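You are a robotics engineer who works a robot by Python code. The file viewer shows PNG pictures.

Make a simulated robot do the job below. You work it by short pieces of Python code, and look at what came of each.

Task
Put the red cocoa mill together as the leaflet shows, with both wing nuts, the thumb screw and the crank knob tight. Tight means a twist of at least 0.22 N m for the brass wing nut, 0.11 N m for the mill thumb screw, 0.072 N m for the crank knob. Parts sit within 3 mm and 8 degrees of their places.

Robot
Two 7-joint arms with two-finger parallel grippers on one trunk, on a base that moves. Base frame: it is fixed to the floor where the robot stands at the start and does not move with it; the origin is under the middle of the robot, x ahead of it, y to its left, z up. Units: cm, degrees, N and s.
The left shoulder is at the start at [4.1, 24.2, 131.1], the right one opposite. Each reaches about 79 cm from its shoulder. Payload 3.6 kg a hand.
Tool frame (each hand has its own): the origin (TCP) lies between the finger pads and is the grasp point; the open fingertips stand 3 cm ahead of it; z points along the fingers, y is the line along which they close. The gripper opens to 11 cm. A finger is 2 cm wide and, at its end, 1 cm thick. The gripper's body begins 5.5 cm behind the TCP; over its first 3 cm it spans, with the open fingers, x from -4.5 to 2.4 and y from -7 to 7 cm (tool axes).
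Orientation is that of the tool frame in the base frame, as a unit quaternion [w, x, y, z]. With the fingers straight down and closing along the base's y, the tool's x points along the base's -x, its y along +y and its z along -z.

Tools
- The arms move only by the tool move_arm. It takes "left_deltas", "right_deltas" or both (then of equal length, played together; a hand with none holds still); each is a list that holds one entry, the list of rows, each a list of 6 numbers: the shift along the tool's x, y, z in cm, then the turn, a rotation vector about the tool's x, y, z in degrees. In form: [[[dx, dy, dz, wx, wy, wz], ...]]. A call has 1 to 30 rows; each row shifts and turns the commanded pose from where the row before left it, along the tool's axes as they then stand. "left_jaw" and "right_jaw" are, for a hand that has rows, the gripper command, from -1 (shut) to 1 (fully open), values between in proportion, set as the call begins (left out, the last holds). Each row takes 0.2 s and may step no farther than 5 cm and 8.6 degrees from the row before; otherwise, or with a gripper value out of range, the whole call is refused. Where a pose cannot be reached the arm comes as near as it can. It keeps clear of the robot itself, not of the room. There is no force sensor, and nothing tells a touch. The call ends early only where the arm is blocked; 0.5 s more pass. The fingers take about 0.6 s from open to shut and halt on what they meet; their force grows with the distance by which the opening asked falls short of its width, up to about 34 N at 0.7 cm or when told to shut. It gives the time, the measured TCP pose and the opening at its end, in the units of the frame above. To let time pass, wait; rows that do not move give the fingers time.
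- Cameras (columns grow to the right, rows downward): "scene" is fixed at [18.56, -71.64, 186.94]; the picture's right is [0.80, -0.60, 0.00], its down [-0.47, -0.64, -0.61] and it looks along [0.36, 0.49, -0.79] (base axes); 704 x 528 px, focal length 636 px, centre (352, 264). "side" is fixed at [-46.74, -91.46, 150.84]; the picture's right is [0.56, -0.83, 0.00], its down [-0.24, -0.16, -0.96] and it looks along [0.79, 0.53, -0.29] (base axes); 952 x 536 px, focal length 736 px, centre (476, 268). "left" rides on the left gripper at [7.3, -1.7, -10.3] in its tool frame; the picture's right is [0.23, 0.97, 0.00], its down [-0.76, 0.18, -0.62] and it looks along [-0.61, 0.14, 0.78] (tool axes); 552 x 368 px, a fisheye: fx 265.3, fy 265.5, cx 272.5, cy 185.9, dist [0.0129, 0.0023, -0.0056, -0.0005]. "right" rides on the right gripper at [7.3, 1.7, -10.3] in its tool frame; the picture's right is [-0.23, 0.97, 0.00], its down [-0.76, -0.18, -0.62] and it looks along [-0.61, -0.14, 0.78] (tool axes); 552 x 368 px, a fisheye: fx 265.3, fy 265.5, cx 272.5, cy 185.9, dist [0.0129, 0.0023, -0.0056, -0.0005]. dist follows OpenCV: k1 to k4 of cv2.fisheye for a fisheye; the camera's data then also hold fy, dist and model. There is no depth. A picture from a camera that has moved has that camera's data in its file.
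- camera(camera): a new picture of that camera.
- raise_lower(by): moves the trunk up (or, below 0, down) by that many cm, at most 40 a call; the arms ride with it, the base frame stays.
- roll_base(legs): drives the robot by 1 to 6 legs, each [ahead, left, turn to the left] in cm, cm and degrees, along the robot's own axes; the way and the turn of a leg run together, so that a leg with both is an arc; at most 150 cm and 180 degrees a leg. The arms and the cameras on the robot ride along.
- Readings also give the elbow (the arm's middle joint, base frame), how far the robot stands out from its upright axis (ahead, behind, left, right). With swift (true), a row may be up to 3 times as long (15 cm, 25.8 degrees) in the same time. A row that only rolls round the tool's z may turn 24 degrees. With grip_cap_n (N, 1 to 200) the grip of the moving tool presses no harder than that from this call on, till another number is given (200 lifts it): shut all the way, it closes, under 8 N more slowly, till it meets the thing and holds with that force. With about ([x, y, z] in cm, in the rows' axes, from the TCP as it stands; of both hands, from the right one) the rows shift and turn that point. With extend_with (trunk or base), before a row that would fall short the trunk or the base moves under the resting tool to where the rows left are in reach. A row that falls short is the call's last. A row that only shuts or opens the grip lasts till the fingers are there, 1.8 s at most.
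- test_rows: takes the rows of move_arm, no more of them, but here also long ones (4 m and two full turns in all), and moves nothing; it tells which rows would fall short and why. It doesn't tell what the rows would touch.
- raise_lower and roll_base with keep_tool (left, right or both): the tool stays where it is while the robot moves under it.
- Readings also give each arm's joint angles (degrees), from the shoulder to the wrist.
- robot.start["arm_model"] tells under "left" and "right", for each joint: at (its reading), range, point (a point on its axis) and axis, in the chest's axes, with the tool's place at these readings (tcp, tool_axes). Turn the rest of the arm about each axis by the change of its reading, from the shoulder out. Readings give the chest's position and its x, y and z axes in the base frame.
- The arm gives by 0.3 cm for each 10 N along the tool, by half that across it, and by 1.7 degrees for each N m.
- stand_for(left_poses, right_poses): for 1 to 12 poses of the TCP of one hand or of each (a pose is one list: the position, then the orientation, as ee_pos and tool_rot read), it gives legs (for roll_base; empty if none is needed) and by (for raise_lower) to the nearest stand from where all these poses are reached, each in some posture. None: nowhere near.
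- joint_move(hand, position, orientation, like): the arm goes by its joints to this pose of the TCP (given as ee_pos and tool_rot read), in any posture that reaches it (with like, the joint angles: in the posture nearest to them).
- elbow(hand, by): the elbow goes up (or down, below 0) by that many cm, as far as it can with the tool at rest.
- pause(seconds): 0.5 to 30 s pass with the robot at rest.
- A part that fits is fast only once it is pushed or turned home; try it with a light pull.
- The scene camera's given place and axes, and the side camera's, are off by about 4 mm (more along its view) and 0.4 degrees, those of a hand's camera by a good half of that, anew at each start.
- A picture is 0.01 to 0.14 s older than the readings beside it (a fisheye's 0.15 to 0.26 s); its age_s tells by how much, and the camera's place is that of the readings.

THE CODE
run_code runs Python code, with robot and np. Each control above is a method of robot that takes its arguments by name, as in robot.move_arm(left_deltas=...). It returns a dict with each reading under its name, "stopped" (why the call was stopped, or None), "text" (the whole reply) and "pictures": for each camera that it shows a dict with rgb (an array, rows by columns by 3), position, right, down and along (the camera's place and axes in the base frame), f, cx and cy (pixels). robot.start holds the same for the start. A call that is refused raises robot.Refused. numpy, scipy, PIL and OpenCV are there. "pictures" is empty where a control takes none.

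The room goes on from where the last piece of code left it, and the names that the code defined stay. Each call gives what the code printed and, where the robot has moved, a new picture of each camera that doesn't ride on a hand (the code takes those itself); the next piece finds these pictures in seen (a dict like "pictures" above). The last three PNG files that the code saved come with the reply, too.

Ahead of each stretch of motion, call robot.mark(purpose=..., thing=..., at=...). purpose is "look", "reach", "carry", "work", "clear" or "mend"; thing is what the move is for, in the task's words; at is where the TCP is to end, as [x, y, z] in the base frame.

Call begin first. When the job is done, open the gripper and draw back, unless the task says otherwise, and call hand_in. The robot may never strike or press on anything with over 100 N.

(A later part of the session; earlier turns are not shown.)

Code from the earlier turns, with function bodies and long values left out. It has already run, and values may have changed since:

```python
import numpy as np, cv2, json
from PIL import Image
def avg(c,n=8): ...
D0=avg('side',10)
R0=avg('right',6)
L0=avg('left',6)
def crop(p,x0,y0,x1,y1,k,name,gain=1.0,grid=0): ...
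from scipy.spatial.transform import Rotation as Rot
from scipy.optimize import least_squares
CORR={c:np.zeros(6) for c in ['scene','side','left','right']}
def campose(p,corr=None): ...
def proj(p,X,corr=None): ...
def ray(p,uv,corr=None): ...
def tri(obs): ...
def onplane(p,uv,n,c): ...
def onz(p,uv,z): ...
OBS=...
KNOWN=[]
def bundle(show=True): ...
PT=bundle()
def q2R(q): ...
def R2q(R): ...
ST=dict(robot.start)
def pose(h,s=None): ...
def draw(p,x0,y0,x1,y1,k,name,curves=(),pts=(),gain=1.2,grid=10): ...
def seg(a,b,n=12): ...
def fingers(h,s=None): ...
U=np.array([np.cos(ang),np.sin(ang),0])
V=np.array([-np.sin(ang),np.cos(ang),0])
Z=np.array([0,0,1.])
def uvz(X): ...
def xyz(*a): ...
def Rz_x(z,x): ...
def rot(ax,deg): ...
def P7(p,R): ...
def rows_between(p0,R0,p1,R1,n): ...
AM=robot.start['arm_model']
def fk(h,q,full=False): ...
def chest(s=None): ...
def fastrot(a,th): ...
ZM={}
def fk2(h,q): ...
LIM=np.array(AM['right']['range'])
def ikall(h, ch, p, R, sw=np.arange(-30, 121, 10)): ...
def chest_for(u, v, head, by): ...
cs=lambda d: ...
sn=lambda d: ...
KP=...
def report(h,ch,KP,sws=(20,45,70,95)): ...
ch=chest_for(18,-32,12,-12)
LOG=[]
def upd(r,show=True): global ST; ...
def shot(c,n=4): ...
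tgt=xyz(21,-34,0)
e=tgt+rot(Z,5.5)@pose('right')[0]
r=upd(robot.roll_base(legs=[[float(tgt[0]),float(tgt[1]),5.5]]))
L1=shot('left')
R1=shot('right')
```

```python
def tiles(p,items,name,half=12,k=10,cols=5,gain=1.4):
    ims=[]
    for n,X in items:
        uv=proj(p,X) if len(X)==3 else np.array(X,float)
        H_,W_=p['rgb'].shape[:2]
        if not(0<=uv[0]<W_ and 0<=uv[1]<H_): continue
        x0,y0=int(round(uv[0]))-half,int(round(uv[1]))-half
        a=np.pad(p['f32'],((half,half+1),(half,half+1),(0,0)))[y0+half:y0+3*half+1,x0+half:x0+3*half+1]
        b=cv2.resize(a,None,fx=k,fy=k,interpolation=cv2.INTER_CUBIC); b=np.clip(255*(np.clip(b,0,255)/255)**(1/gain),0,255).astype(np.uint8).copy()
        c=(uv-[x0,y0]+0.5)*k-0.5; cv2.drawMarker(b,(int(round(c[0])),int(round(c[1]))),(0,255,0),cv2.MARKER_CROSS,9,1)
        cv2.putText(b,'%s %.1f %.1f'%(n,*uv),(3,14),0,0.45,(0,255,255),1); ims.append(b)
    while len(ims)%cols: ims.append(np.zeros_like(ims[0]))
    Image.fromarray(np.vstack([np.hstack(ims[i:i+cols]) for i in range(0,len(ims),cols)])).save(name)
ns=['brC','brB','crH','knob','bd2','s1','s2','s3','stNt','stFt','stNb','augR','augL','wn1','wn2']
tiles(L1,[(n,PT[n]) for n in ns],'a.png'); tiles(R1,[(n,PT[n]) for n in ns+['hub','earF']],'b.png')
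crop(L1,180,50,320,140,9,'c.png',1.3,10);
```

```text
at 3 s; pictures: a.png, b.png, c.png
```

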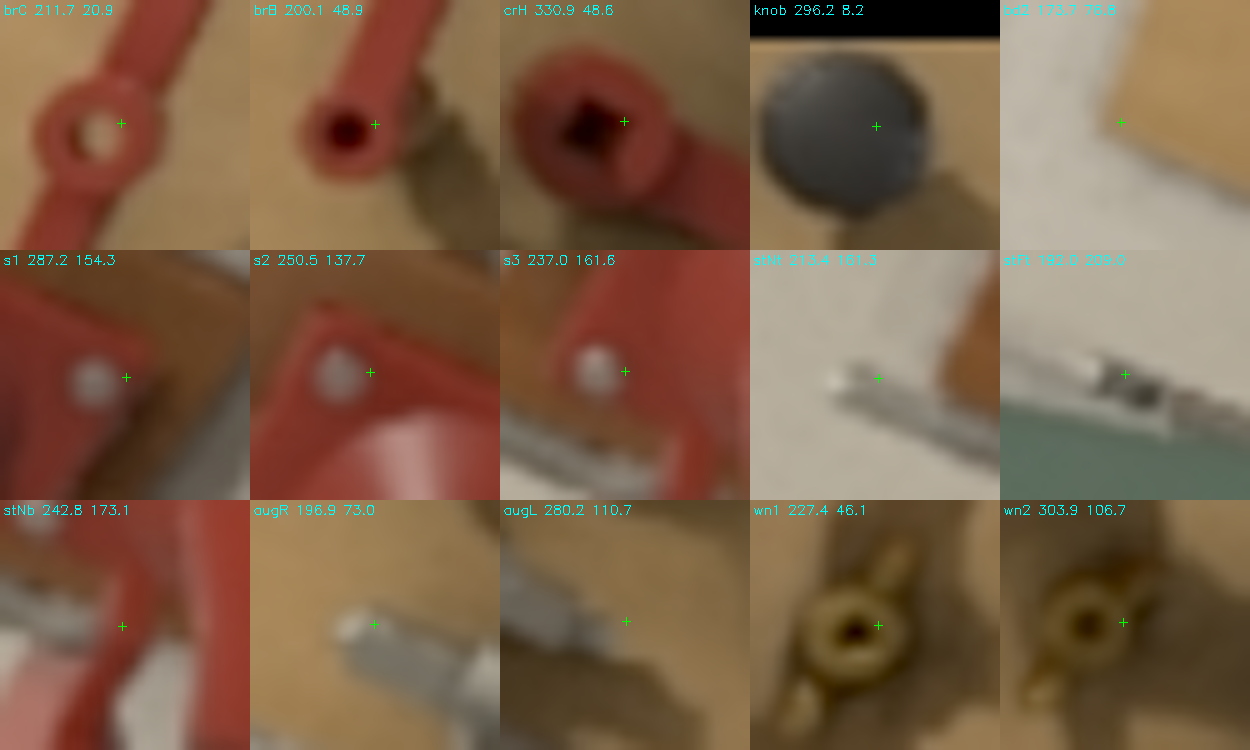

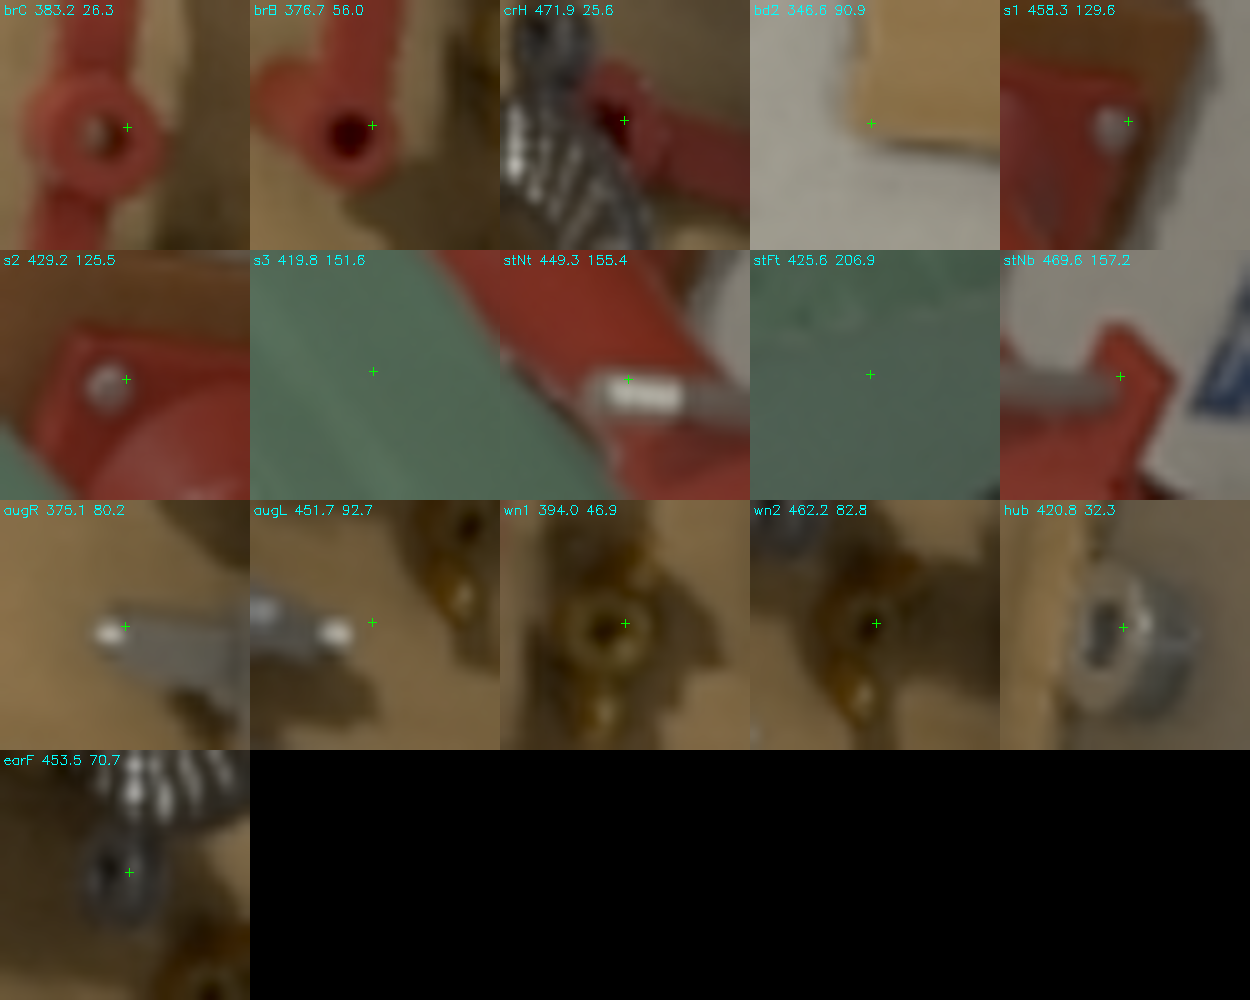

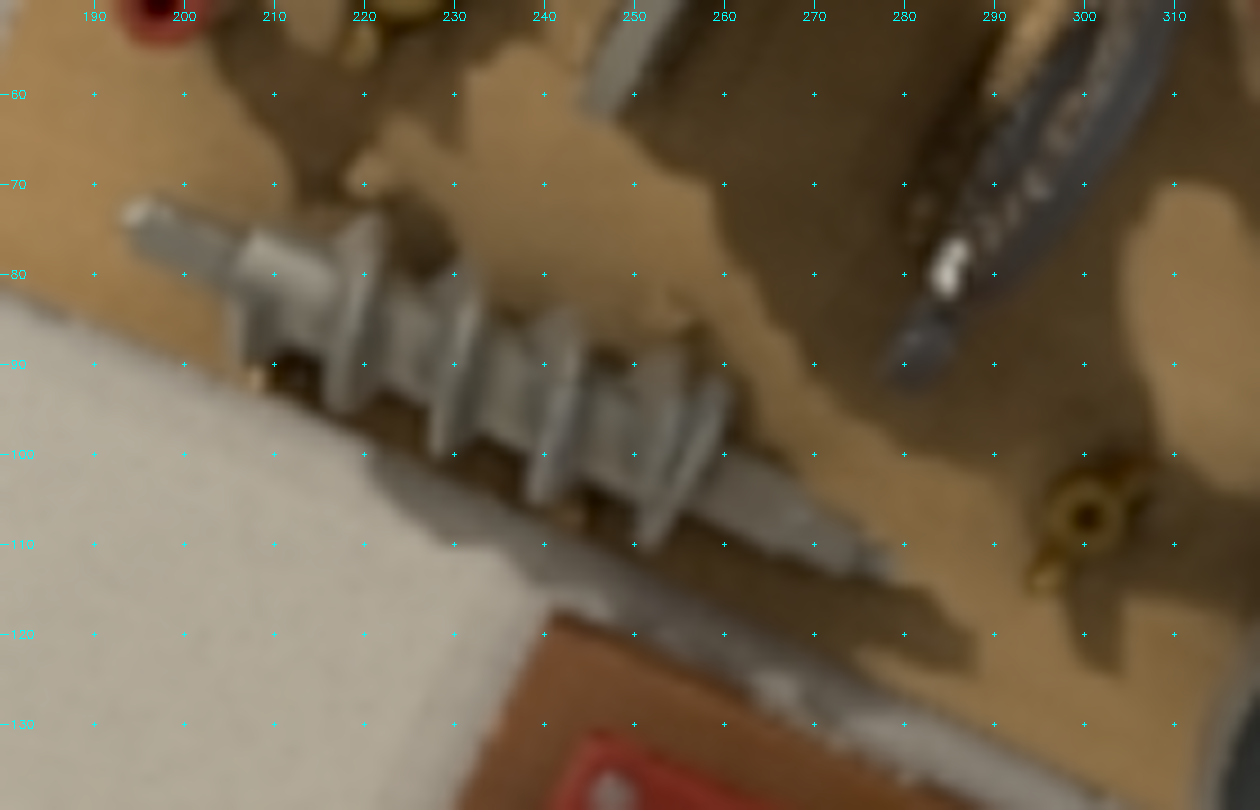

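```python
STAND={0:np.zeros(3),1:np.zeros(3)}; CUR=1
for p in (L0,R0): p['stand']=0
for p in (L1,R1): p['stand']=1
def campose(p,corr=None):
    corr=CORR[p['cam']] if corr is None else corr
    if '_R' not in p:
        R=np.array([p['right'],p['down'],p['along']],float).T
        U_,_,Vt=np.linalg.svd(R); p['_R']=U_@Vt
    R=p['_R']; t=np.array(p['position'])+R@corr[:3]; R=R@Rot.from_rotvec(np.radians(corr[3:6])).as_matrix()
    if p['cam'] in('left','right'):
        s=STAND[p['stand']]
        if s.any():
            Q=fastrot(Z,np.radians(s[2])); c0=np.array([55,-30,0.]); t=Q@(t-c0)+c0+[s[0],s[1],0]; R=Q@R
    return t,R
def shot(c,n=4):
    q=avg(c,n); q['cam']=c; q['st']=dict(ST); q['stand']=CUR; return q
def blob(p,uv,r=3.0,dark=True,it=4):
    g=p['f32'].sum(2) if dark!='red' else p['f32'][...,0]; uv=np.array(uv,float)
    if dark is False: g=-g
    for i in range(it):
        x0,y0=int(uv[0]-r-2),int(uv[1]-r-2); yy,xx=np.mgrid[y0:y0+int(2*r+6),x0:x0+int(2*r+6)]
        m=np.hypot(xx-uv[0],yy-uv[1])<=r; a=g[np.clip(yy,0,g.shape[0]-1),np.clip(xx,0,g.shape[1]-1)]
        lo,hi=a[m].min(),np.percentile(a[m],75); w=np.clip((hi+lo)/2+0.15*(hi-lo)-a,0,None)*m
        uv=np.array([(w*xx).sum(),(w*yy).sum()])/w.sum()
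    return uv
for n,uv in {'brC':(209.4,22.0),'brB':blob(L1,(197.2,49.8),3.5),'crH':blob(L1,(327.6,49.3),4),'s1':(284.0,154.8),'s2':(247.3,137.9),'s3':(234.2,161.3),'wn1':blob(L1,(225,46.7),3),'wn2':blob(L1,(300.3,106.8),3)}.items(): OBS[n].append((L1,np.array(uv)))
for n,uv in {'brC':(380.8,27.3),'brB':blob(R1,(374.5,57),3.5),'s1':(456.6,130.3),'s2':(427.5,126.3),'wn1':blob(R1,(392,47.5),3)}.items(): OBS[n].append((R1,np.array(uv)))
del OBS['bd3'],OBS['augL']
def bundle(show=True,ref=None):
    ref=CUR if ref is None else ref
    names=list(OBS); X0=np.array([tri(OBS[n]) for n in names]); cams=list(CORR); sts=[s for s in STAND if s!=ref]; STAND[ref]=np.zeros(3)
    sig={'scene':[.5,.5,.6,.4,.4,.4],'side':[.5,.5,.6,.4,.4,.4],'left':[.17,.17,.25,.2,.2,.2],'right':[.17,.17,.25,.2,.2,.2]}
    k=24+3*len(sts)
    def f(v):
        for i,c in enumerate(cams): CORR[c]=v[6*i:6*i+6].copy()
        for i,s in enumerate(sts): STAND[s]=v[24+3*i:27+3*i].copy()
        X=v[k:].reshape(-1,3); r=[]; byp={}
        for n,x in zip(names,X):
            for p,uv in OBS[n]: byp.setdefault(id(p),[p,[],[]]); byp[id(p)][1].append(x); byp[id(p)][2].append(uv)
        for p,xs,uvs in byp.values(): r.append(((proj(p,np.array(xs))-np.array(uvs))/0.4).ravel())
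        for p,uv,x,s in KNOWN: r.append((proj(p,x)-uv)/s)
        for c in cams: r.append(CORR[c]/np.array(sig[c]))
        for s in sts: r.append(STAND[s]/0.6)
        return np.concatenate(r)
    r=least_squares(f,np.concatenate([np.concatenate([CORR[c] for c in cams])]+[STAND[s] for s in sts]+[X0.ravel()]),loss='soft_l1',max_nfev=40)
    f(r.x); PT=dict(zip(names,r.x[k:].reshape(-1,3)))
    if show:
        print(CORR,STAND)
        for n in names: print(n,uvz(PT[n]),np.array([np.linalg.norm(proj(p,PT[n])-uv) for p,uv in OBS[n]]).round(1))
    return PT
PT=bundle()
ch=chest(); print('shoulder',uvz(ch[0]+ch[1]@[1.96,-24.16,0]))
pR,RR=xyz(66,-50,116),Rz_x(V*cs(20)-Z*sn(20),Z)
sol=[x for x in ikall('right',ch,pR,RR,(45,60,75)) if x[1][1]<90 and x[1][5]>0]
for s in sol: print(s[1],uvz(s[2]))
q0=np.array(ST['right_joint angles']); q1=sol[1][1]
for a in np.linspace(0,1,11):
    p,R,pts,_=fk2('right',q0+(q1-q0)*a); w=lambda x:uvz(ch[0]+ch[1]@x).round(0); print(round(a,1),w(p),w(pts[5]),w(pts[3]))
hd=U*cs(50)-V*sn(50); pL,RL=xyz(60,0,117),Rz_x(hd*cs(45)-Z*sn(45),-Z)
for s in ikall('left',ch,pL,RL,(45,75,105)): print(s[1],uvz(s[2]))
print(robot.test_rows(left_deltas=[rows_between(*pose('left'),pL,RL,12)])['text'])
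```

```text
{'scene': array([ 0.15,  0.14,  0.01, -0.54,  0.3 ,  0.01]), 'side': array([-0.19,  0.06, -0.13,  0.05,  0.22, -0.26]), 'left': array([-0.  ,  0.02, -0.13,  0.03,  0.18,  0.08]), 'right': array([ 0.02,  0.  ,  0.12,  0.06,  0.07, -0.02])} {0: array([ 0.2 , -0.34, -0.1 ]), 1: array([0., 0., 0.])}
brA [ 52.12 -39.63  95.33] [0.1 0.2 0.1 0.3]
brC [ 57.68 -39.64  96.19] [0.1 0.1 0.1 0.3 0.4 0.2]
brB [ 63.27 -39.67  95.38] [0.  0.2 0.3 0.2 0.1 0.1]
crH [ 52.69 -18.84  93.61] [0.1 0.3 0.5 0.2 0.1]
knob [ 49.44 -28.04  94.49] [0.2 0.3 0.1 0.2]
bd1 [ 45.09 -43.09  91.74] [0.4 0.6 0.1]
bd2 [ 71.62 -43.19  91.84] [0.4 0.4 0.2]
s1 [ 76.27 -14.74  93.99] [0.2 0.2 0.3 0.3 0.1]
s2 [ 76.25 -23.51  94.05] [0.  0.1 0.1 0.2 0.2]
s3 [ 82.99 -23.63  94.05] [0.2 0.1 0.3]
stNt [ 73.99 -29.48 110.28] [0.2 0.2]
stFt [ 85.08 -29.53 110.31] [0.3 0.4]
stNb [ 74.02 -24.65 110.14] [0.3 0.4]
stFb [ 85.15 -24.8  110.22] [0.2 0.3]
bore [ 79.48 -24.69 110.4 ] [0.1 0.1]
throat [ 79.65 -19.11 115.41] [0. 0.]
hop [ 64.37  -8.98 101.1 ] [0.1 0.1]
augR [ 68.13 -38.64  94.15] [0.2 0.2 0.5 0.4]
earN [ 51.51 -23.28  96.43] [0.4 0.5]
earF [ 62.83 -23.18  96.37] [0.1 0.1]
hub [ 57.22 -32.27  96.23] [0.2 0.2]
wn1 [ 61.24 -35.55  93.09] [0.2 0.2 0.3 0.1]
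wn2 [ 65.52 -16.92  92.6 ] [0.1 0.2 0.2]
tsL [ 47.4  -37.94  96.23] [0.4 0.5]
tsR [ 47.36 -41.67  96.18] [0.5 0.5 0.4 0.5]
handle [51.96 -7.87 99.91] [0.3 0.5 0.5]
shoulder [ 33.04 -55.26 131.1 ]
[  3.01  45.63  16.4  117.15 -96.78  95.79 -82.27] [ 41.47 -76.66 109.87]
[ -1.78  57.61  11.63 117.15 -81.98  80.61 -82.43] [ 41.21 -80.64 114.7 ]
[ -6.3   69.78   7.14 117.15 -66.28  67.49 -86.75] [ 41.64 -83.37 120.32]
0.0 [ 63. -58. 131.] [ 63. -58. 150.] [ 41. -75. 154.]
0.1 [ 70. -59. 130.] [ 64. -60. 148.] [ 42. -78. 151.]
0.2 [ 77. -58. 132.] [ 65. -62. 146.] [ 43. -80. 147.]
0.3 [ 81. -58. 134.] [ 66. -64. 144.] [ 43. -82. 144.]
0.4 [ 82. -56. 137.] [ 66. -65. 141.] [ 44. -84. 139.]
0.5 [ 81. -55. 139.] [ 67. -67. 138.] [ 44. -84. 135.]
0.6 [ 78. -53. 139.] [ 67. -68. 135.] [ 44. -85. 131.]
0.7 [ 74. -51. 136.] [ 67. -68. 132.] [ 44. -84. 127.]
0.8 [ 71. -50. 131.] [ 67. -68. 129.] [ 43. -84. 123.]
0.9 [ 68. -49. 124.] [ 66. -68. 126.] [ 42. -82. 118.]
1.0 [ 66. -50. 116.] [ 66. -68. 123.] [ 41. -81. 115.]
[  34.72   45.77  -11.91  117.78 -129.41  105.31  124.27] [ 28.48  16.28 113.71]
[  34.72   45.77  -11.91  117.78  117.08 -105.31   10.77] [ 28.48  16.28 113.71]
[  57.14   67.5   -48.26  117.78 -101.46   71.23  137.29] [ 25.4   21.72 124.51]
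[ 57.14  67.5  -48.26 117.78 117.96 -71.23  -3.28] [ 25.4   21.72 124.51]
[ 125.77   67.97 -130.03  117.78  -70.05   41.24  134.56] [ 25.61  21.86 136.98]
[ 125.77   67.97 -130.03  117.78  131.25  -41.24  -24.11] [ 25.61  21.86 136.98]
[-54.23 112.03  49.97 117.78 -70.06  41.24 134.56] [ 25.61  21.86 136.98]
[-54.23 112.03  49.97 117.78 131.25 -41.24 -24.11] [ 25.61  21.86 136.98]
left hand would fall short: row 9, 10, 11, 12 (row 9: joint 7 at its end (1 is at the shoulder); short by 0.7 cm and 2.0 degrees; another posture of the arm reaches the last pose; with extend_with the robot looks for a place from which the rows are in reach)
at 3 s; pictures: scene, side
```

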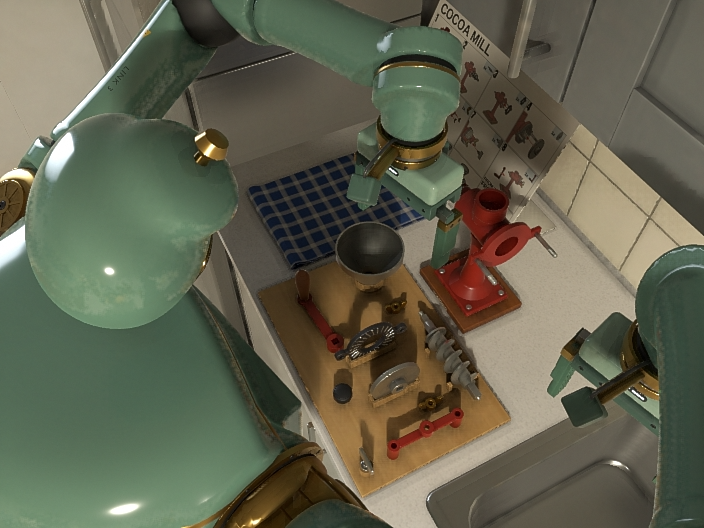

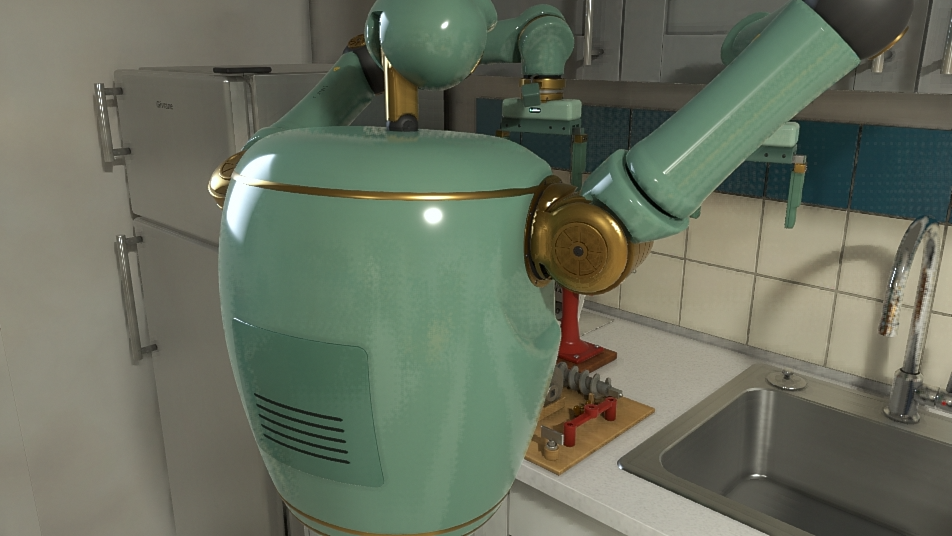

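```python
def report(h,ch,KP,sws=(20,45,70,95),sg=None):
    for n,(p,R) in KP.items():
        o=[x for x in ikall(h,ch,p,R,sws) if x[1][1]<90 and (sg is None or x[1][5]*sg>0)]
        print(n, 'none' if not o else '')
        for s,q,e,m in o: print('   ',s,q.round(0),uvz(e).round(0),round(m))
report('right',chest(),KP,(25,50,75))
```

```text
aug pick 
    25 [   7.   20.   -1.  100. -133.   96.  -98.] [ 40. -64. 102.] 31
    25 [  7.  20.  -1. 100. 105. -96. 140.] [ 40. -64. 102.] 32
    50 [  11.   38.  -20.  100. -109.   71.  -86.] [ 44. -71. 106.] 44
    50 [ 11.  38. -20. 100. 110. -71. 133.] [ 44. -71. 106.] 39
    75 [ 26.  53. -48. 100. -83.  47. -84.] [ 48. -76. 113.] 44
    75 [ 26.  53. -48. 100. 122. -47. 121.] [ 48. -76. 113.] 42
aug pre 
    25 [  35.   30.    2.   87. -133.  118.  -99.] [ 53. -66. 110.] 31
    25 [  35.   30.    2.   87.  126. -118.  160.] [ 53. -66. 110.] 12
    50 [  38.   47.  -19.   87. -103.   93.  -89.] [ 53. -73. 114.] 57
    50 [ 38.  47. -19.  87. 133. -93. 147.] [ 53. -73. 114.] 25
    75 [ 54.  60. -51.  87. -75.  73. -89.] [ 54. -77. 121.] 57
    75 [ 54.  60. -51.  87. 146. -73. 131.] [ 54. -77. 121.] 18
aug in 
    25 [  43.   18.  -17.   85. -133.   97.  -79.] [ 56. -58. 110.] 31
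    25 [ 43.  18. -17.  85. 106. -97. 160.] [ 56. -58. 110.] 12
    50 [  52.   32.  -40.   85. -107.   75.  -68.] [ 58. -64. 115.] 55
    50 [ 52.  32. -40.  85. 115. -75. 153.] [ 58. -64. 115.] 19
    75 [ 68.  42. -69.  85. -79.  54. -67.] [ 60. -67. 121.] 59
    75 [ 68.  42. -69.  85. 129. -54. 142.] [ 60. -67. 121.] 30
fb pick 
    50 [  50.    6.  -76.  113.  142.  157. -148.] [ 56. -49. 110.] 7
    50 [  50.    6.  -76.  113.   98. -157.  169.] [ 56. -49. 110.] 3
    75 [  70.    7.  -94.  113. -177.  128. -108.] [ 61. -49. 119.] -13
    75 [  70.    7.  -94.  113.   95. -128.  164.] [ 61. -49. 119.] 8
fb in 
    50 [  70.   10.  -52.   86.  161.  146. -173.] [ 62. -51. 120.] -1
    50 [  70.   10.  -52.   86.   99. -146.  125.] [ 62. -51. 120.] 18
    75 [  85.   18.  -75.   86. -161.  122. -144.] [ 64. -54. 127.] 3
    75 [  85.   18.  -75.   86.  103. -122.  120.] [ 64. -54. 127.] 41
rb pick 
    50 [ 43.  24. -62. 119. 173. 143. 124.] [ 55. -60. 109.] -9
    50 [  43.   24.  -62.  119.  106. -143.   57.] [ 55. -60. 109.] 21
    75 [  65.   30.  -87.  119. -153.  112.  156.] [ 61. -61. 118.] 11
    75 [  65.   30.  -87.  119.  100. -112.   49.] [ 61. -61. 118.] 25
rb in 
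    50 [ 74.   8. -51.  65. 178. 145.  91.] [ 63. -50. 123.] -14
    50 [  74.    8.  -51.   65.  113. -145.   26.] [ 63. -50. 123.] 19
    75 [  86.   14.  -75.   65. -145.  122.  112.] [ 64. -52. 128.] 19
    75 [  86.   14.  -75.   65.  120. -122.   16.] [ 64. -52. 128.] 37
br pick 
    50 [  33.   34.  -53.  126.  170.  145. -155.] [ 52. -66. 108.] -6
    50 [  33.   34.  -53.  126.  105. -145.  140.] [ 52. -66. 108.] 18
    75 [  58.   43.  -81.  126. -157.  113. -121.] [ 58. -68. 117.] 7
    75 [  58.   43.  -81.  126.   98. -113.  133.] [ 58. -68. 117.] 18
br in 
    25 [ 33.  19. -13.  76. -95.  80. 171.] [ 52. -60. 107.] 1
    25 [ 33.  19. -13.  76. 131. -80.  37.] [ 52. -60. 107.] 33
    50 [ 40.  32. -36.  76. -65.  63. 167.] [ 55. -65. 111.] 5
    50 [ 40.  32. -36.  76. 149. -63.  22.] [ 55. -65. 111.] 15
    75 [ 55.  42. -65.  76. -31.  53. 153.] [ 57. -68. 116.] 19
    75 [ 55.  42. -65.  76. 177. -53.   1.] [ 57. -68. 116.] -13
wn2 pick 
    25 [  46.  -11.  -48.   68.  157.  131. -163.] [ 52. -42. 110.] 7
    25 [  46.  -11.  -48.   68.   72. -131.  113.] [ 52. -42. 110.] 12
    50 [  57.   -4.  -67.   68. -173.  118. -143.] [ 57. -44. 114.] -9
    50 [  57.   -4.  -67.   68.   87. -118.  116.] [ 57. -44. 114.] 19
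    75 [  70.   -1.  -88.   68. -144.  101. -126.] [ 60. -45. 119.] 20
    75 [  70.   -1.  -88.   68.   98. -101.  116.] [ 60. -45. 119.] 22
wn far 
    25 [ 46.  18. -15.  55. -94.  88. 159.] [ 57. -58. 111.] 13
    25 [ 46.  18. -15.  55. 137. -88.  30.] [ 57. -58. 111.] 27
    50 [ 51.  28. -40.  55. -65.  75. 157.] [ 58. -62. 114.] 15
    50 [ 51.  28. -40.  55. 157. -75.  19.] [ 58. -62. 114.] 7
    75 [ 61.  34. -67.  55. -34.  68. 147.] [ 60. -64. 118.] 25
    75 [  61.   34.  -67.   55. -177.  -68.    4.] [ 60. -64. 118.] -13
wn far up 
    25 [  46.   18.  -15.   55.  -94.   88. -111.] [ 57. -58. 111.] 41
    25 [ 46.  18. -15.  55. 137. -88. 120.] [ 57. -58. 111.] 27
    50 [  51.   28.  -40.   55.  -65.   75. -113.] [ 58. -62. 114.] 51
    50 [ 51.  28. -40.  55. 157. -75. 109.] [ 58. -62. 114.] 7
    75 [  61.   34.  -67.   55.  -34.   68. -123.] [ 60. -64. 118.] 49
    75 [  61.   34.  -67.   55. -177.  -68.   94.] [ 60. -64. 118.] -13
wn near 
    25 [ 23.  20. -10.  92. -97.  78. 178.] [ 48. -62. 104.] -6
    25 [ 23.  20. -10.  92. 127. -78.  42.] [ 48. -62. 104.] 37
    50 [ 29.  37. -31.  92. -68.  57. 175.] [ 51. -68. 109.] -3
    50 [ 29.  37. -31.  92. 143. -57.  25.] [ 51. -68. 109.] 21
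    75 [ 46.  49. -61.  92. -32.  44. 157.] [ 54. -72. 116.] 15
    75 [ 46.  49. -61.  92. 171. -44.  -0.] [ 54. -72. 116.] -7
ts pick 
    50 [ 33.  35. -68. 141. 164. 147. 132.] [ 51. -67. 108.] 0
    50 [  33.   35.  -68.  141.  103. -147.   71.] [ 51. -67. 108.] 3
    75 [  61.   38.  -96.  141. -165.  115.  170.] [ 59. -66. 117.] -1
    75 [  61.   38.  -96.  141.   92. -115.   67.] [ 59. -66. 117.] 3
at 3 s; pictures: none, as the robot has not moved
```

```python
CMD={h:pose(h) for h in('left','right')}
from scipy.spatial.transform import Slerp
def plan(p0,R0_,wps,step=4.0,dang=7.5,ease=True):
    # wps: list of (p,R); corner-free resampling along the polyline
    P=[np.array(p0,float)]+[np.array(w[0],float) for w in wps]; Rs=[R0_]+[w[1] for w in wps]; out=[]
    for i in range(len(wps)):
        rv=Rot.from_matrix(Rs[i].T@Rs[i+1]).as_rotvec(); st=wps[i][2] if len(wps[i])>2 else step
        roll=np.linalg.norm(rv[:2])<1e-3 and np.linalg.norm(P[i+1]-P[i])<1e-3
        n=max(1,int(np.ceil(max(np.linalg.norm(P[i+1]-P[i])/st,np.degrees(np.linalg.norm(rv))/(20 if roll else dang))-1e-6)))
        for k in range(1,n+1): out.append((P[i]+(P[i+1]-P[i])*k/n,Rs[i]@Rot.from_rotvec(rv*k/n).as_matrix()))
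    return out
def torows(p0,R0_,ps):
    rows=[]; pc,Rc=p0,R0_
    for p,R in ps:
        rows.append([float(x) for x in list(Rc.T@(p-pc))+list(np.degrees(Rot.from_matrix(Rc.T@R).as_rotvec()))]); pc,Rc=p,R
    return rows
def mark(purpose,thing,p): robot.mark(purpose=purpose,thing=thing,at=[round(float(v),1) for v in p])
def jaw(w): return float(np.clip(2*w/11-1,-1,1))
def test(h,wps,**kw):
    rows=torows(*CMD[h],plan(*CMD[h],wps,**kw)); 
    if len(rows)>30: rows=torows(*CMD[h],[(w[0],w[1]) for w in wps])
    return robot.test_rows(**{h+'_deltas':[rows]})['text']
def go(h,wps,w=None,cap=None,show=True,**kw):
    ps=plan(*CMD[h],wps,**kw); r=None
    for i in range(0,len(ps),30):
        a={h+'_deltas':[torows(*CMD[h],ps[i:i+30])]}
        if w is not None and i==0: a[h+'_jaw']=jaw(w)
        if cap is not None and i==0: a['grip_cap_n']=cap
        r=upd(robot.move_arm(**a),False); CMD[h]=ps[i:i+30][-1]
        p,R=pose(h); ep=p-CMD[h][0]; er=np.degrees(Rot.from_matrix(R@CMD[h][1].T).as_rotvec())
        if r['stopped'] or 'short' in r['text']:
            print('!!',r['stopped'],r['text'][:600]); CMD[h]=(p,R); break
    if show: print(h,'t',ST['clock'],uvz(p),'err',uvz(ep),uvz(er),'w',ST[h+'_gripper_width'],'q',np.round(ST[h+'_joint angles']),'el',uvz(ST[h+'_elbow']).round(0))
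    return r
hd=U*cs(45)-V*sn(45); pL,RL=xyz(58,0,120),Rz_x(hd*cs(22)-Z*sn(22),Z)
print(test('left',[(pL,RL)]))
pR,RR=xyz(67,-50,114),Rz_x(V*cs(22)-Z*sn(22),Z)
sol=[x for x in ikall('right',ch,pR,RR,(40,50)) if x[1][1]<90 and x[1][5]<0]
q1=sol[0][1]; print(q1)
for a in np.linspace(0,1,6):
    p,R,pts,_=fk2('right',q0+(q1-q0)*a); w=lambda x:uvz(ch[0]+ch[1]@x).round(0); print(round(a,1),w(p),w(pts[5]),w(pts[3]))
print(np.degrees(np.linalg.norm(Rot.from_matrix(pose('left')[1].T@RL).as_rotvec())))
```

```text
every row is in reach
[   5.67   41.04   15.84  114.32  138.73 -102.52  157.82]
0.0 [ 63. -58. 131.] [ 63. -58. 150.] [ 41. -75. 154.]
0.2 [ 65. -58. 128.] [ 65. -63. 147.] [ 42. -81. 146.]
0.4 [ 66. -58. 125.] [ 66. -67. 141.] [ 44. -84. 136.]
0.6 [ 66. -57. 121.] [ 67. -69. 135.] [ 44. -84. 126.]
0.8 [ 67. -54. 117.] [ 67. -69. 128.] [ 43. -81. 116.]
1.0 [ 67. -50. 114.] [ 67. -68. 121.] [ 42. -75. 108.]
130.9258607541712
at 3 s; pictures: scene, side
```

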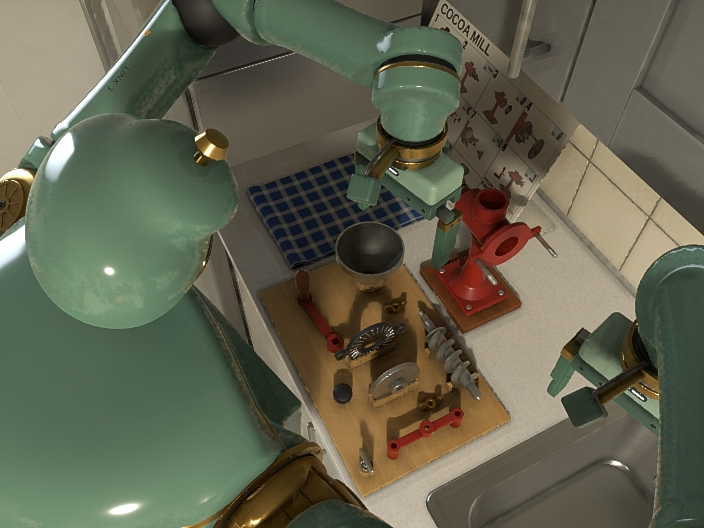

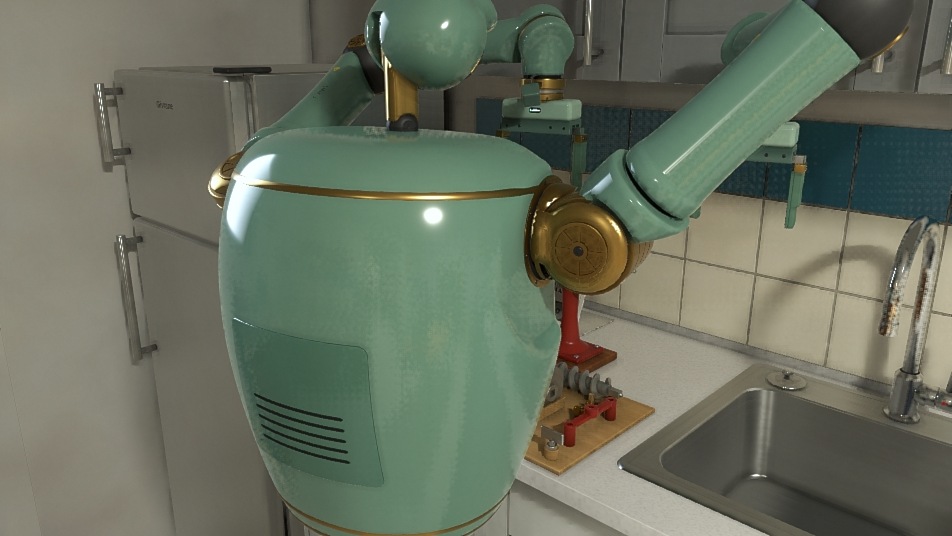

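```python
print([uvz(onplane(D0,uv,U,68.6)) for uv in[(587,64),(878,72),(917,90)]])
for pu in (58,61):
  pR,RR=xyz(pu,-49,112),Rz_x(V*cs(24)-Z*sn(24),Z)
  sol=[x for x in ikall('right',ch,pR,RR,(40,50)) if x[1][1]<90 and x[1][5]<0]
  q1=sol[0][1]; print(q1)
  for a in np.linspace(0,1,11):
    p,R,pts,_=fk2('right',q0+(q1-q0)*a); w=lambda x:uvz(ch[0]+ch[1]@x).round(0); print(round(a,1),w(p),w(pts[5]),w(pts[3]))
pR,RR=xyz(67,-49,112),Rz_x(V*cs(24)-Z*sn(24),Z)
p,R=CMD['right']
Rm=Slerp([0,1],Rot.from_matrix([R,RR]))(0.3).as_matrix()
print(test('right',[(xyz(62,-52,120),Rm),(pR,RR)]))
```

```text
[array([ 68.6 , -28.17, 147.81]), array([ 68.6 , -70.45, 147.8 ]), array([ 68.6 , -74.94, 145.89])]
[ -12.02   33.46   25.85  132.49  135.51 -103.96  161.  ]
0.0 [ 63. -58. 131.] [ 63. -58. 150.] [ 41. -75. 154.]
0.1 [ 63. -58. 128.] [ 64. -60. 147.] [ 42. -79. 150.]
0.2 [ 63. -57. 126.] [ 64. -62. 144.] [ 43. -81. 145.]
0.3 [ 62. -57. 123.] [ 65. -63. 141.] [ 44. -83. 140.]
0.4 [ 62. -56. 121.] [ 64. -64. 138.] [ 44. -84. 134.]
0.5 [ 61. -55. 119.] [ 64. -65. 135.] [ 43. -85. 129.]
0.6 [ 61. -54. 117.] [ 63. -66. 132.] [ 42. -84. 123.]
0.7 [ 60. -53. 116.] [ 62. -66. 129.] [ 41. -83. 118.]
0.8 [ 59. -51. 114.] [ 61. -67. 126.] [ 39. -81. 113.]
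0.9 [ 59. -50. 113.] [ 60. -67. 123.] [ 36. -78. 109.]
1.0 [ 58. -49. 112.] [ 58. -66. 120.] [ 34. -74. 106.]
[  -6.42   36.08   21.85  126.78  134.94 -102.82  159.83]
0.0 [ 63. -58. 131.] [ 63. -58. 150.] [ 41. -75. 154.]
0.1 [ 63. -58. 129.] [ 64. -60. 148.] [ 42. -79. 150.]
0.2 [ 64. -58. 126.] [ 65. -62. 145.] [ 43. -81. 145.]
0.3 [ 63. -57. 124.] [ 65. -64. 142.] [ 44. -83. 140.]
0.4 [ 63. -57. 122.] [ 65. -65. 139.] [ 44. -84. 135.]
0.5 [ 63. -56. 120.] [ 65. -66. 136.] [ 44. -85. 130.]
0.6 [ 63. -55. 118.] [ 65. -67. 133.] [ 43. -84. 124.]
0.7 [ 62. -53. 116.] [ 64. -67. 129.] [ 42. -83. 119.]
0.8 [ 62. -52. 115.] [ 63. -67. 126.] [ 40. -81. 114.]
0.9 [ 61. -51. 113.] [ 62. -67. 123.] [ 39. -78. 110.]
1.0 [ 61. -49. 112.] [ 61. -66. 120.] [ 37. -74. 106.]
right hand would fall short: row 16, 17 (row 16: joint 1, 5 at its end (1 is at the shoulder); short by 0.8 cm and 7.0 degrees; another posture of the arm reaches the last pose; with extend_with the robot looks for a place from which the rows are in reach)
at 3 s; pictures: scene, side
```

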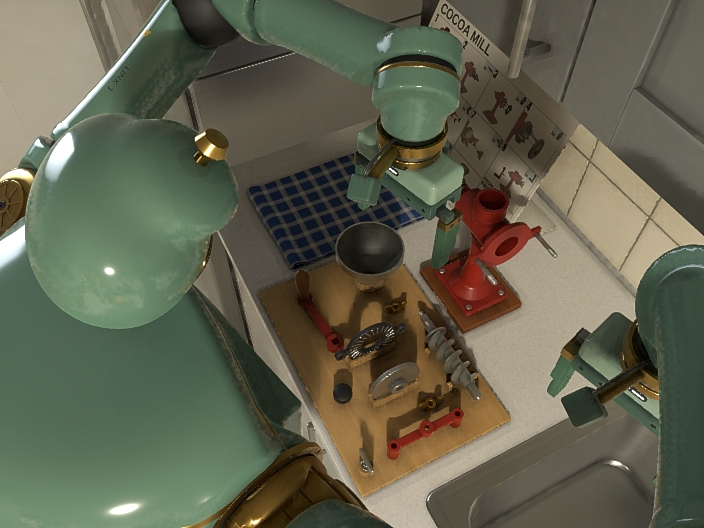

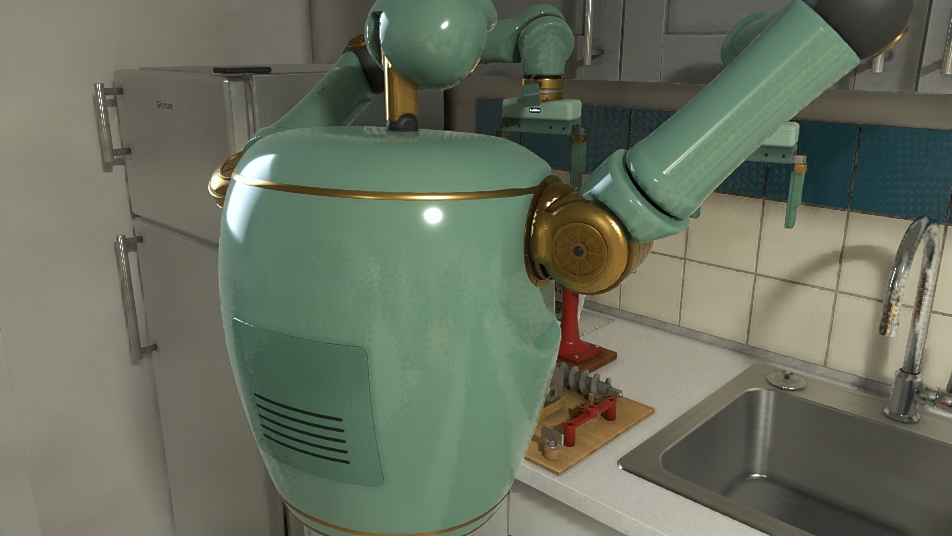

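```python
def go2(wl,wr,n,wL=None,wR=None):
    a={}
    for h,wp,w in(('left',wl,wL),('right',wr,wR)):
        a[h+'_deltas']=[rows_between(*CMD[h],wp[0],wp[1],n)]
        if w is not None: a[h+'_jaw']=jaw(w)
    t=robot.test_rows(**{k:v for k,v in a.items() if 'deltas' in k})['text']; print(t)
    if 'short' in t: return
    r=upd(robot.move_arm(**a)); CMD['left']=wl; CMD['right']=wr
    if r['stopped'] or 'short' in r['text']: print(r['text'])
    return r
pR,RR=xyz(65,-49,112),Rz_x(V*cs(24)-Z*sn(24),Z)
mark('reach','auger of the cocoa mill',pR)
Rm=Slerp([0,1],Rot.from_matrix([CMD['right'][1],RR]))(0.2).as_matrix()
r=go2((pL,RL),(xyz(62.5,-53,120),Rm),17,None,5.0)
if r:
    q0=np.array(ST['right_joint angles']); ch=chest()
    sol=[x for x in ikall('right',ch,pR,RR,(42,)) if x[1][1]<90 and x[1][5]<0]; q1=sol[0][1]; print(q1)
    for a in np.linspace(0,1,6):
        p,R,pts,_=fk2('right',q0+(q1-q0)*a); w=lambda x:uvz(ch[0]+ch[1]@x).round(0); print(round(a,1),w(p),w(pts[5]),w(pts[3]))
    L2=shot('left'); R2=shot('right')
    crop(L2,0,0,552,368,2,'a.png',1.2); crop(R2,0,0,552,368,2,'b.png',1.2)
```

```text
every row is in reach
right [ 62.45 -52.85 120.15] z [-0.18  0.18 -0.97] x [-0.98  0.04  0.19] w 4.99 q [-14. 128.  14. 123. 156. -75.  70.] el [ 47. -76. 149.]
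left [ 57.94   0.14 120.04] z [ 0.65 -0.66 -0.38] x [ 0.27 -0.27  0.93] w 11.0 q [ 55.  83. -57. 126. -65.  32. -52.] el [ 18.  23. 129.]
t 7.5 stopped None chest [ 24.81 -32.12 131.27]
[   0.74   40.33   15.87  118.09  135.05 -100.17  156.13]
0.0 [ 62. -53. 120.] [ 66. -56. 138.] [ 48. -76. 149.]
0.2 [ 63. -54. 119.] [ 66. -61. 137.] [ 46. -81. 142.]
0.4 [ 64. -55. 118.] [ 66. -65. 134.] [ 44. -84. 133.]
0.6 [ 64. -54. 116.] [ 66. -68. 130.] [ 42. -84. 124.]
0.8 [ 65. -52. 114.] [ 65. -68. 125.] [ 41. -81. 115.]
1.0 [ 65. -49. 112.] [ 65. -66. 120.] [ 40. -75. 108.]
at 8 s; pictures: scene, side, a.png, b.png
```

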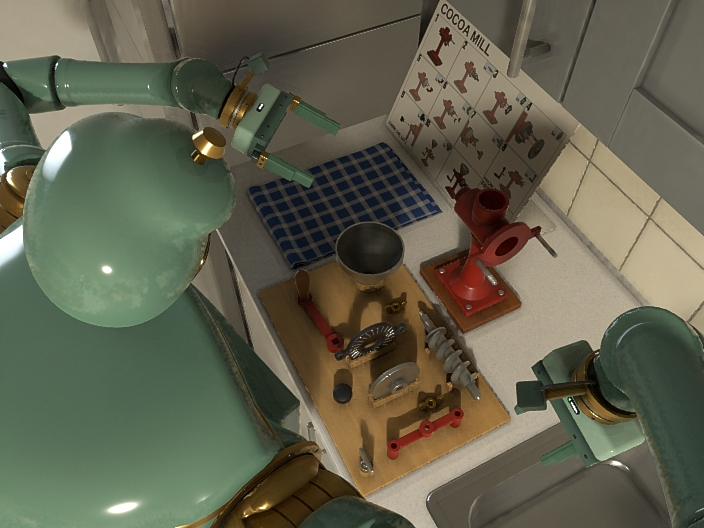

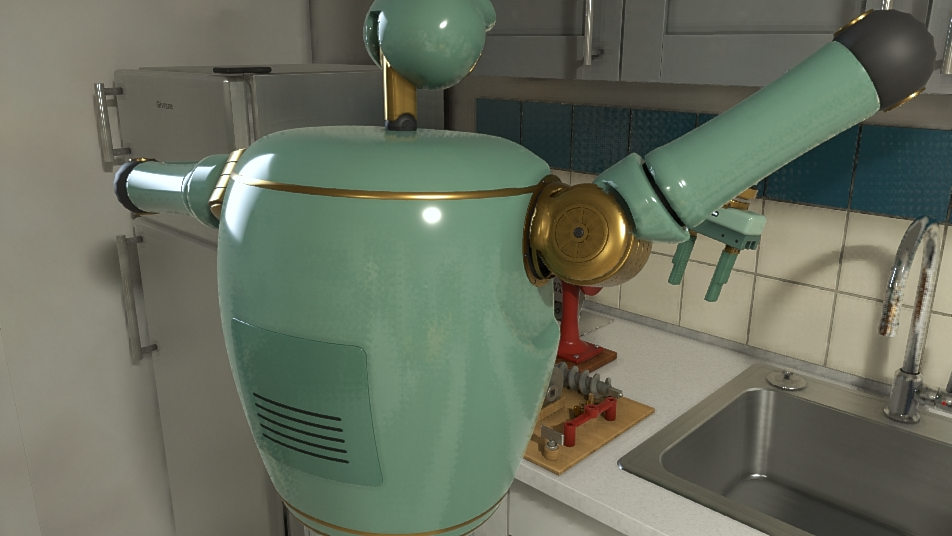

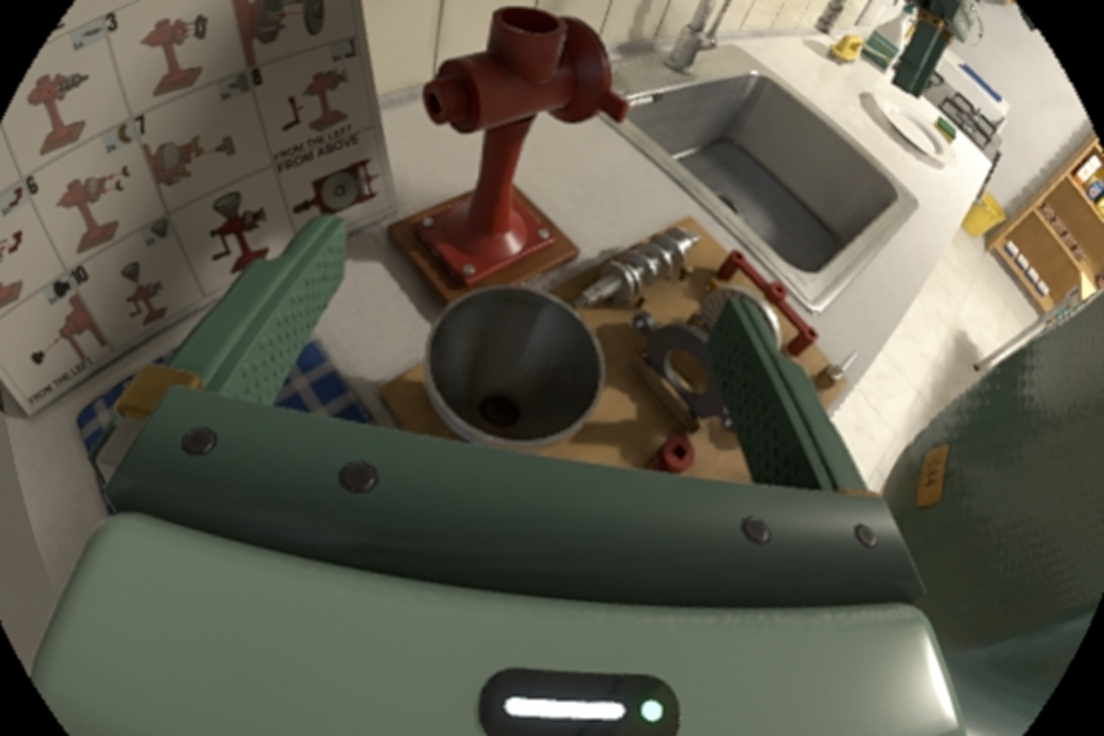

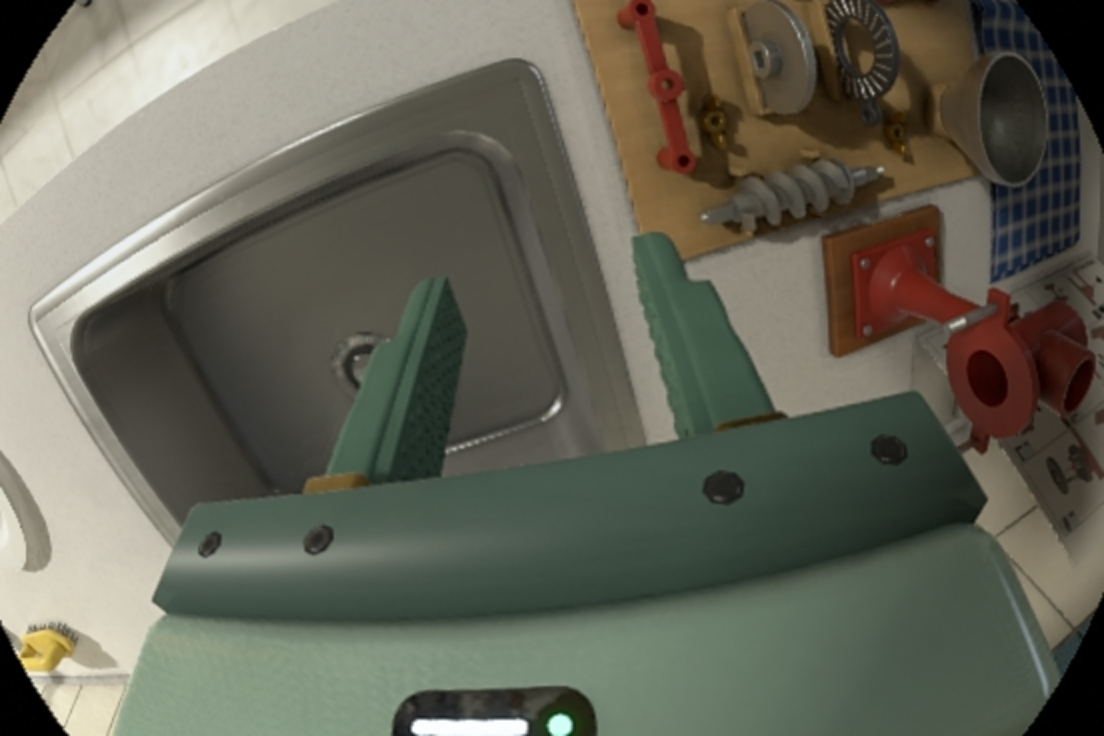

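```python
def jmove(h,p,R,like):
    r=upd(robot.joint_move(hand=h,position=[float(v) for v in p],orientation=[float(v) for v in R2q(R)],like=[float(v) for v in like])); CMD[h]=(np.array(p),R)
    if r['stopped']: print(r['text'])
    return r
jmove('right',pR,RR,q1)
R3=shot('right'); crop(R3,0,0,552,368,2,'a.png',1.2)
L2b=shot('left',10); crop(L2b,0,0,210,215,6,'b.png',1.6)
crop(R3,200,20,400,220,6,'c.png',1.3,10);
```

```text
right [ 65.01 -48.93 111.96] z [ 0.    0.91 -0.41] x [0.   0.41 0.91] w 4.99 q [ -6.  62.   5. 118. 140. -71. 136.] el [ 41. -82. 117.]
left [ 57.93   0.15 120.05] z [ 0.66 -0.65 -0.38] x [ 0.27 -0.27  0.93] w 11.0 q [ 55.  83. -57. 126. -65.  32. -52.] el [ 18.  23. 129.]
t 10.0 stopped None chest [ 24.76 -32.18 131.31]
at 10 s; pictures: scene, side, a.png, b.png, c.png
```

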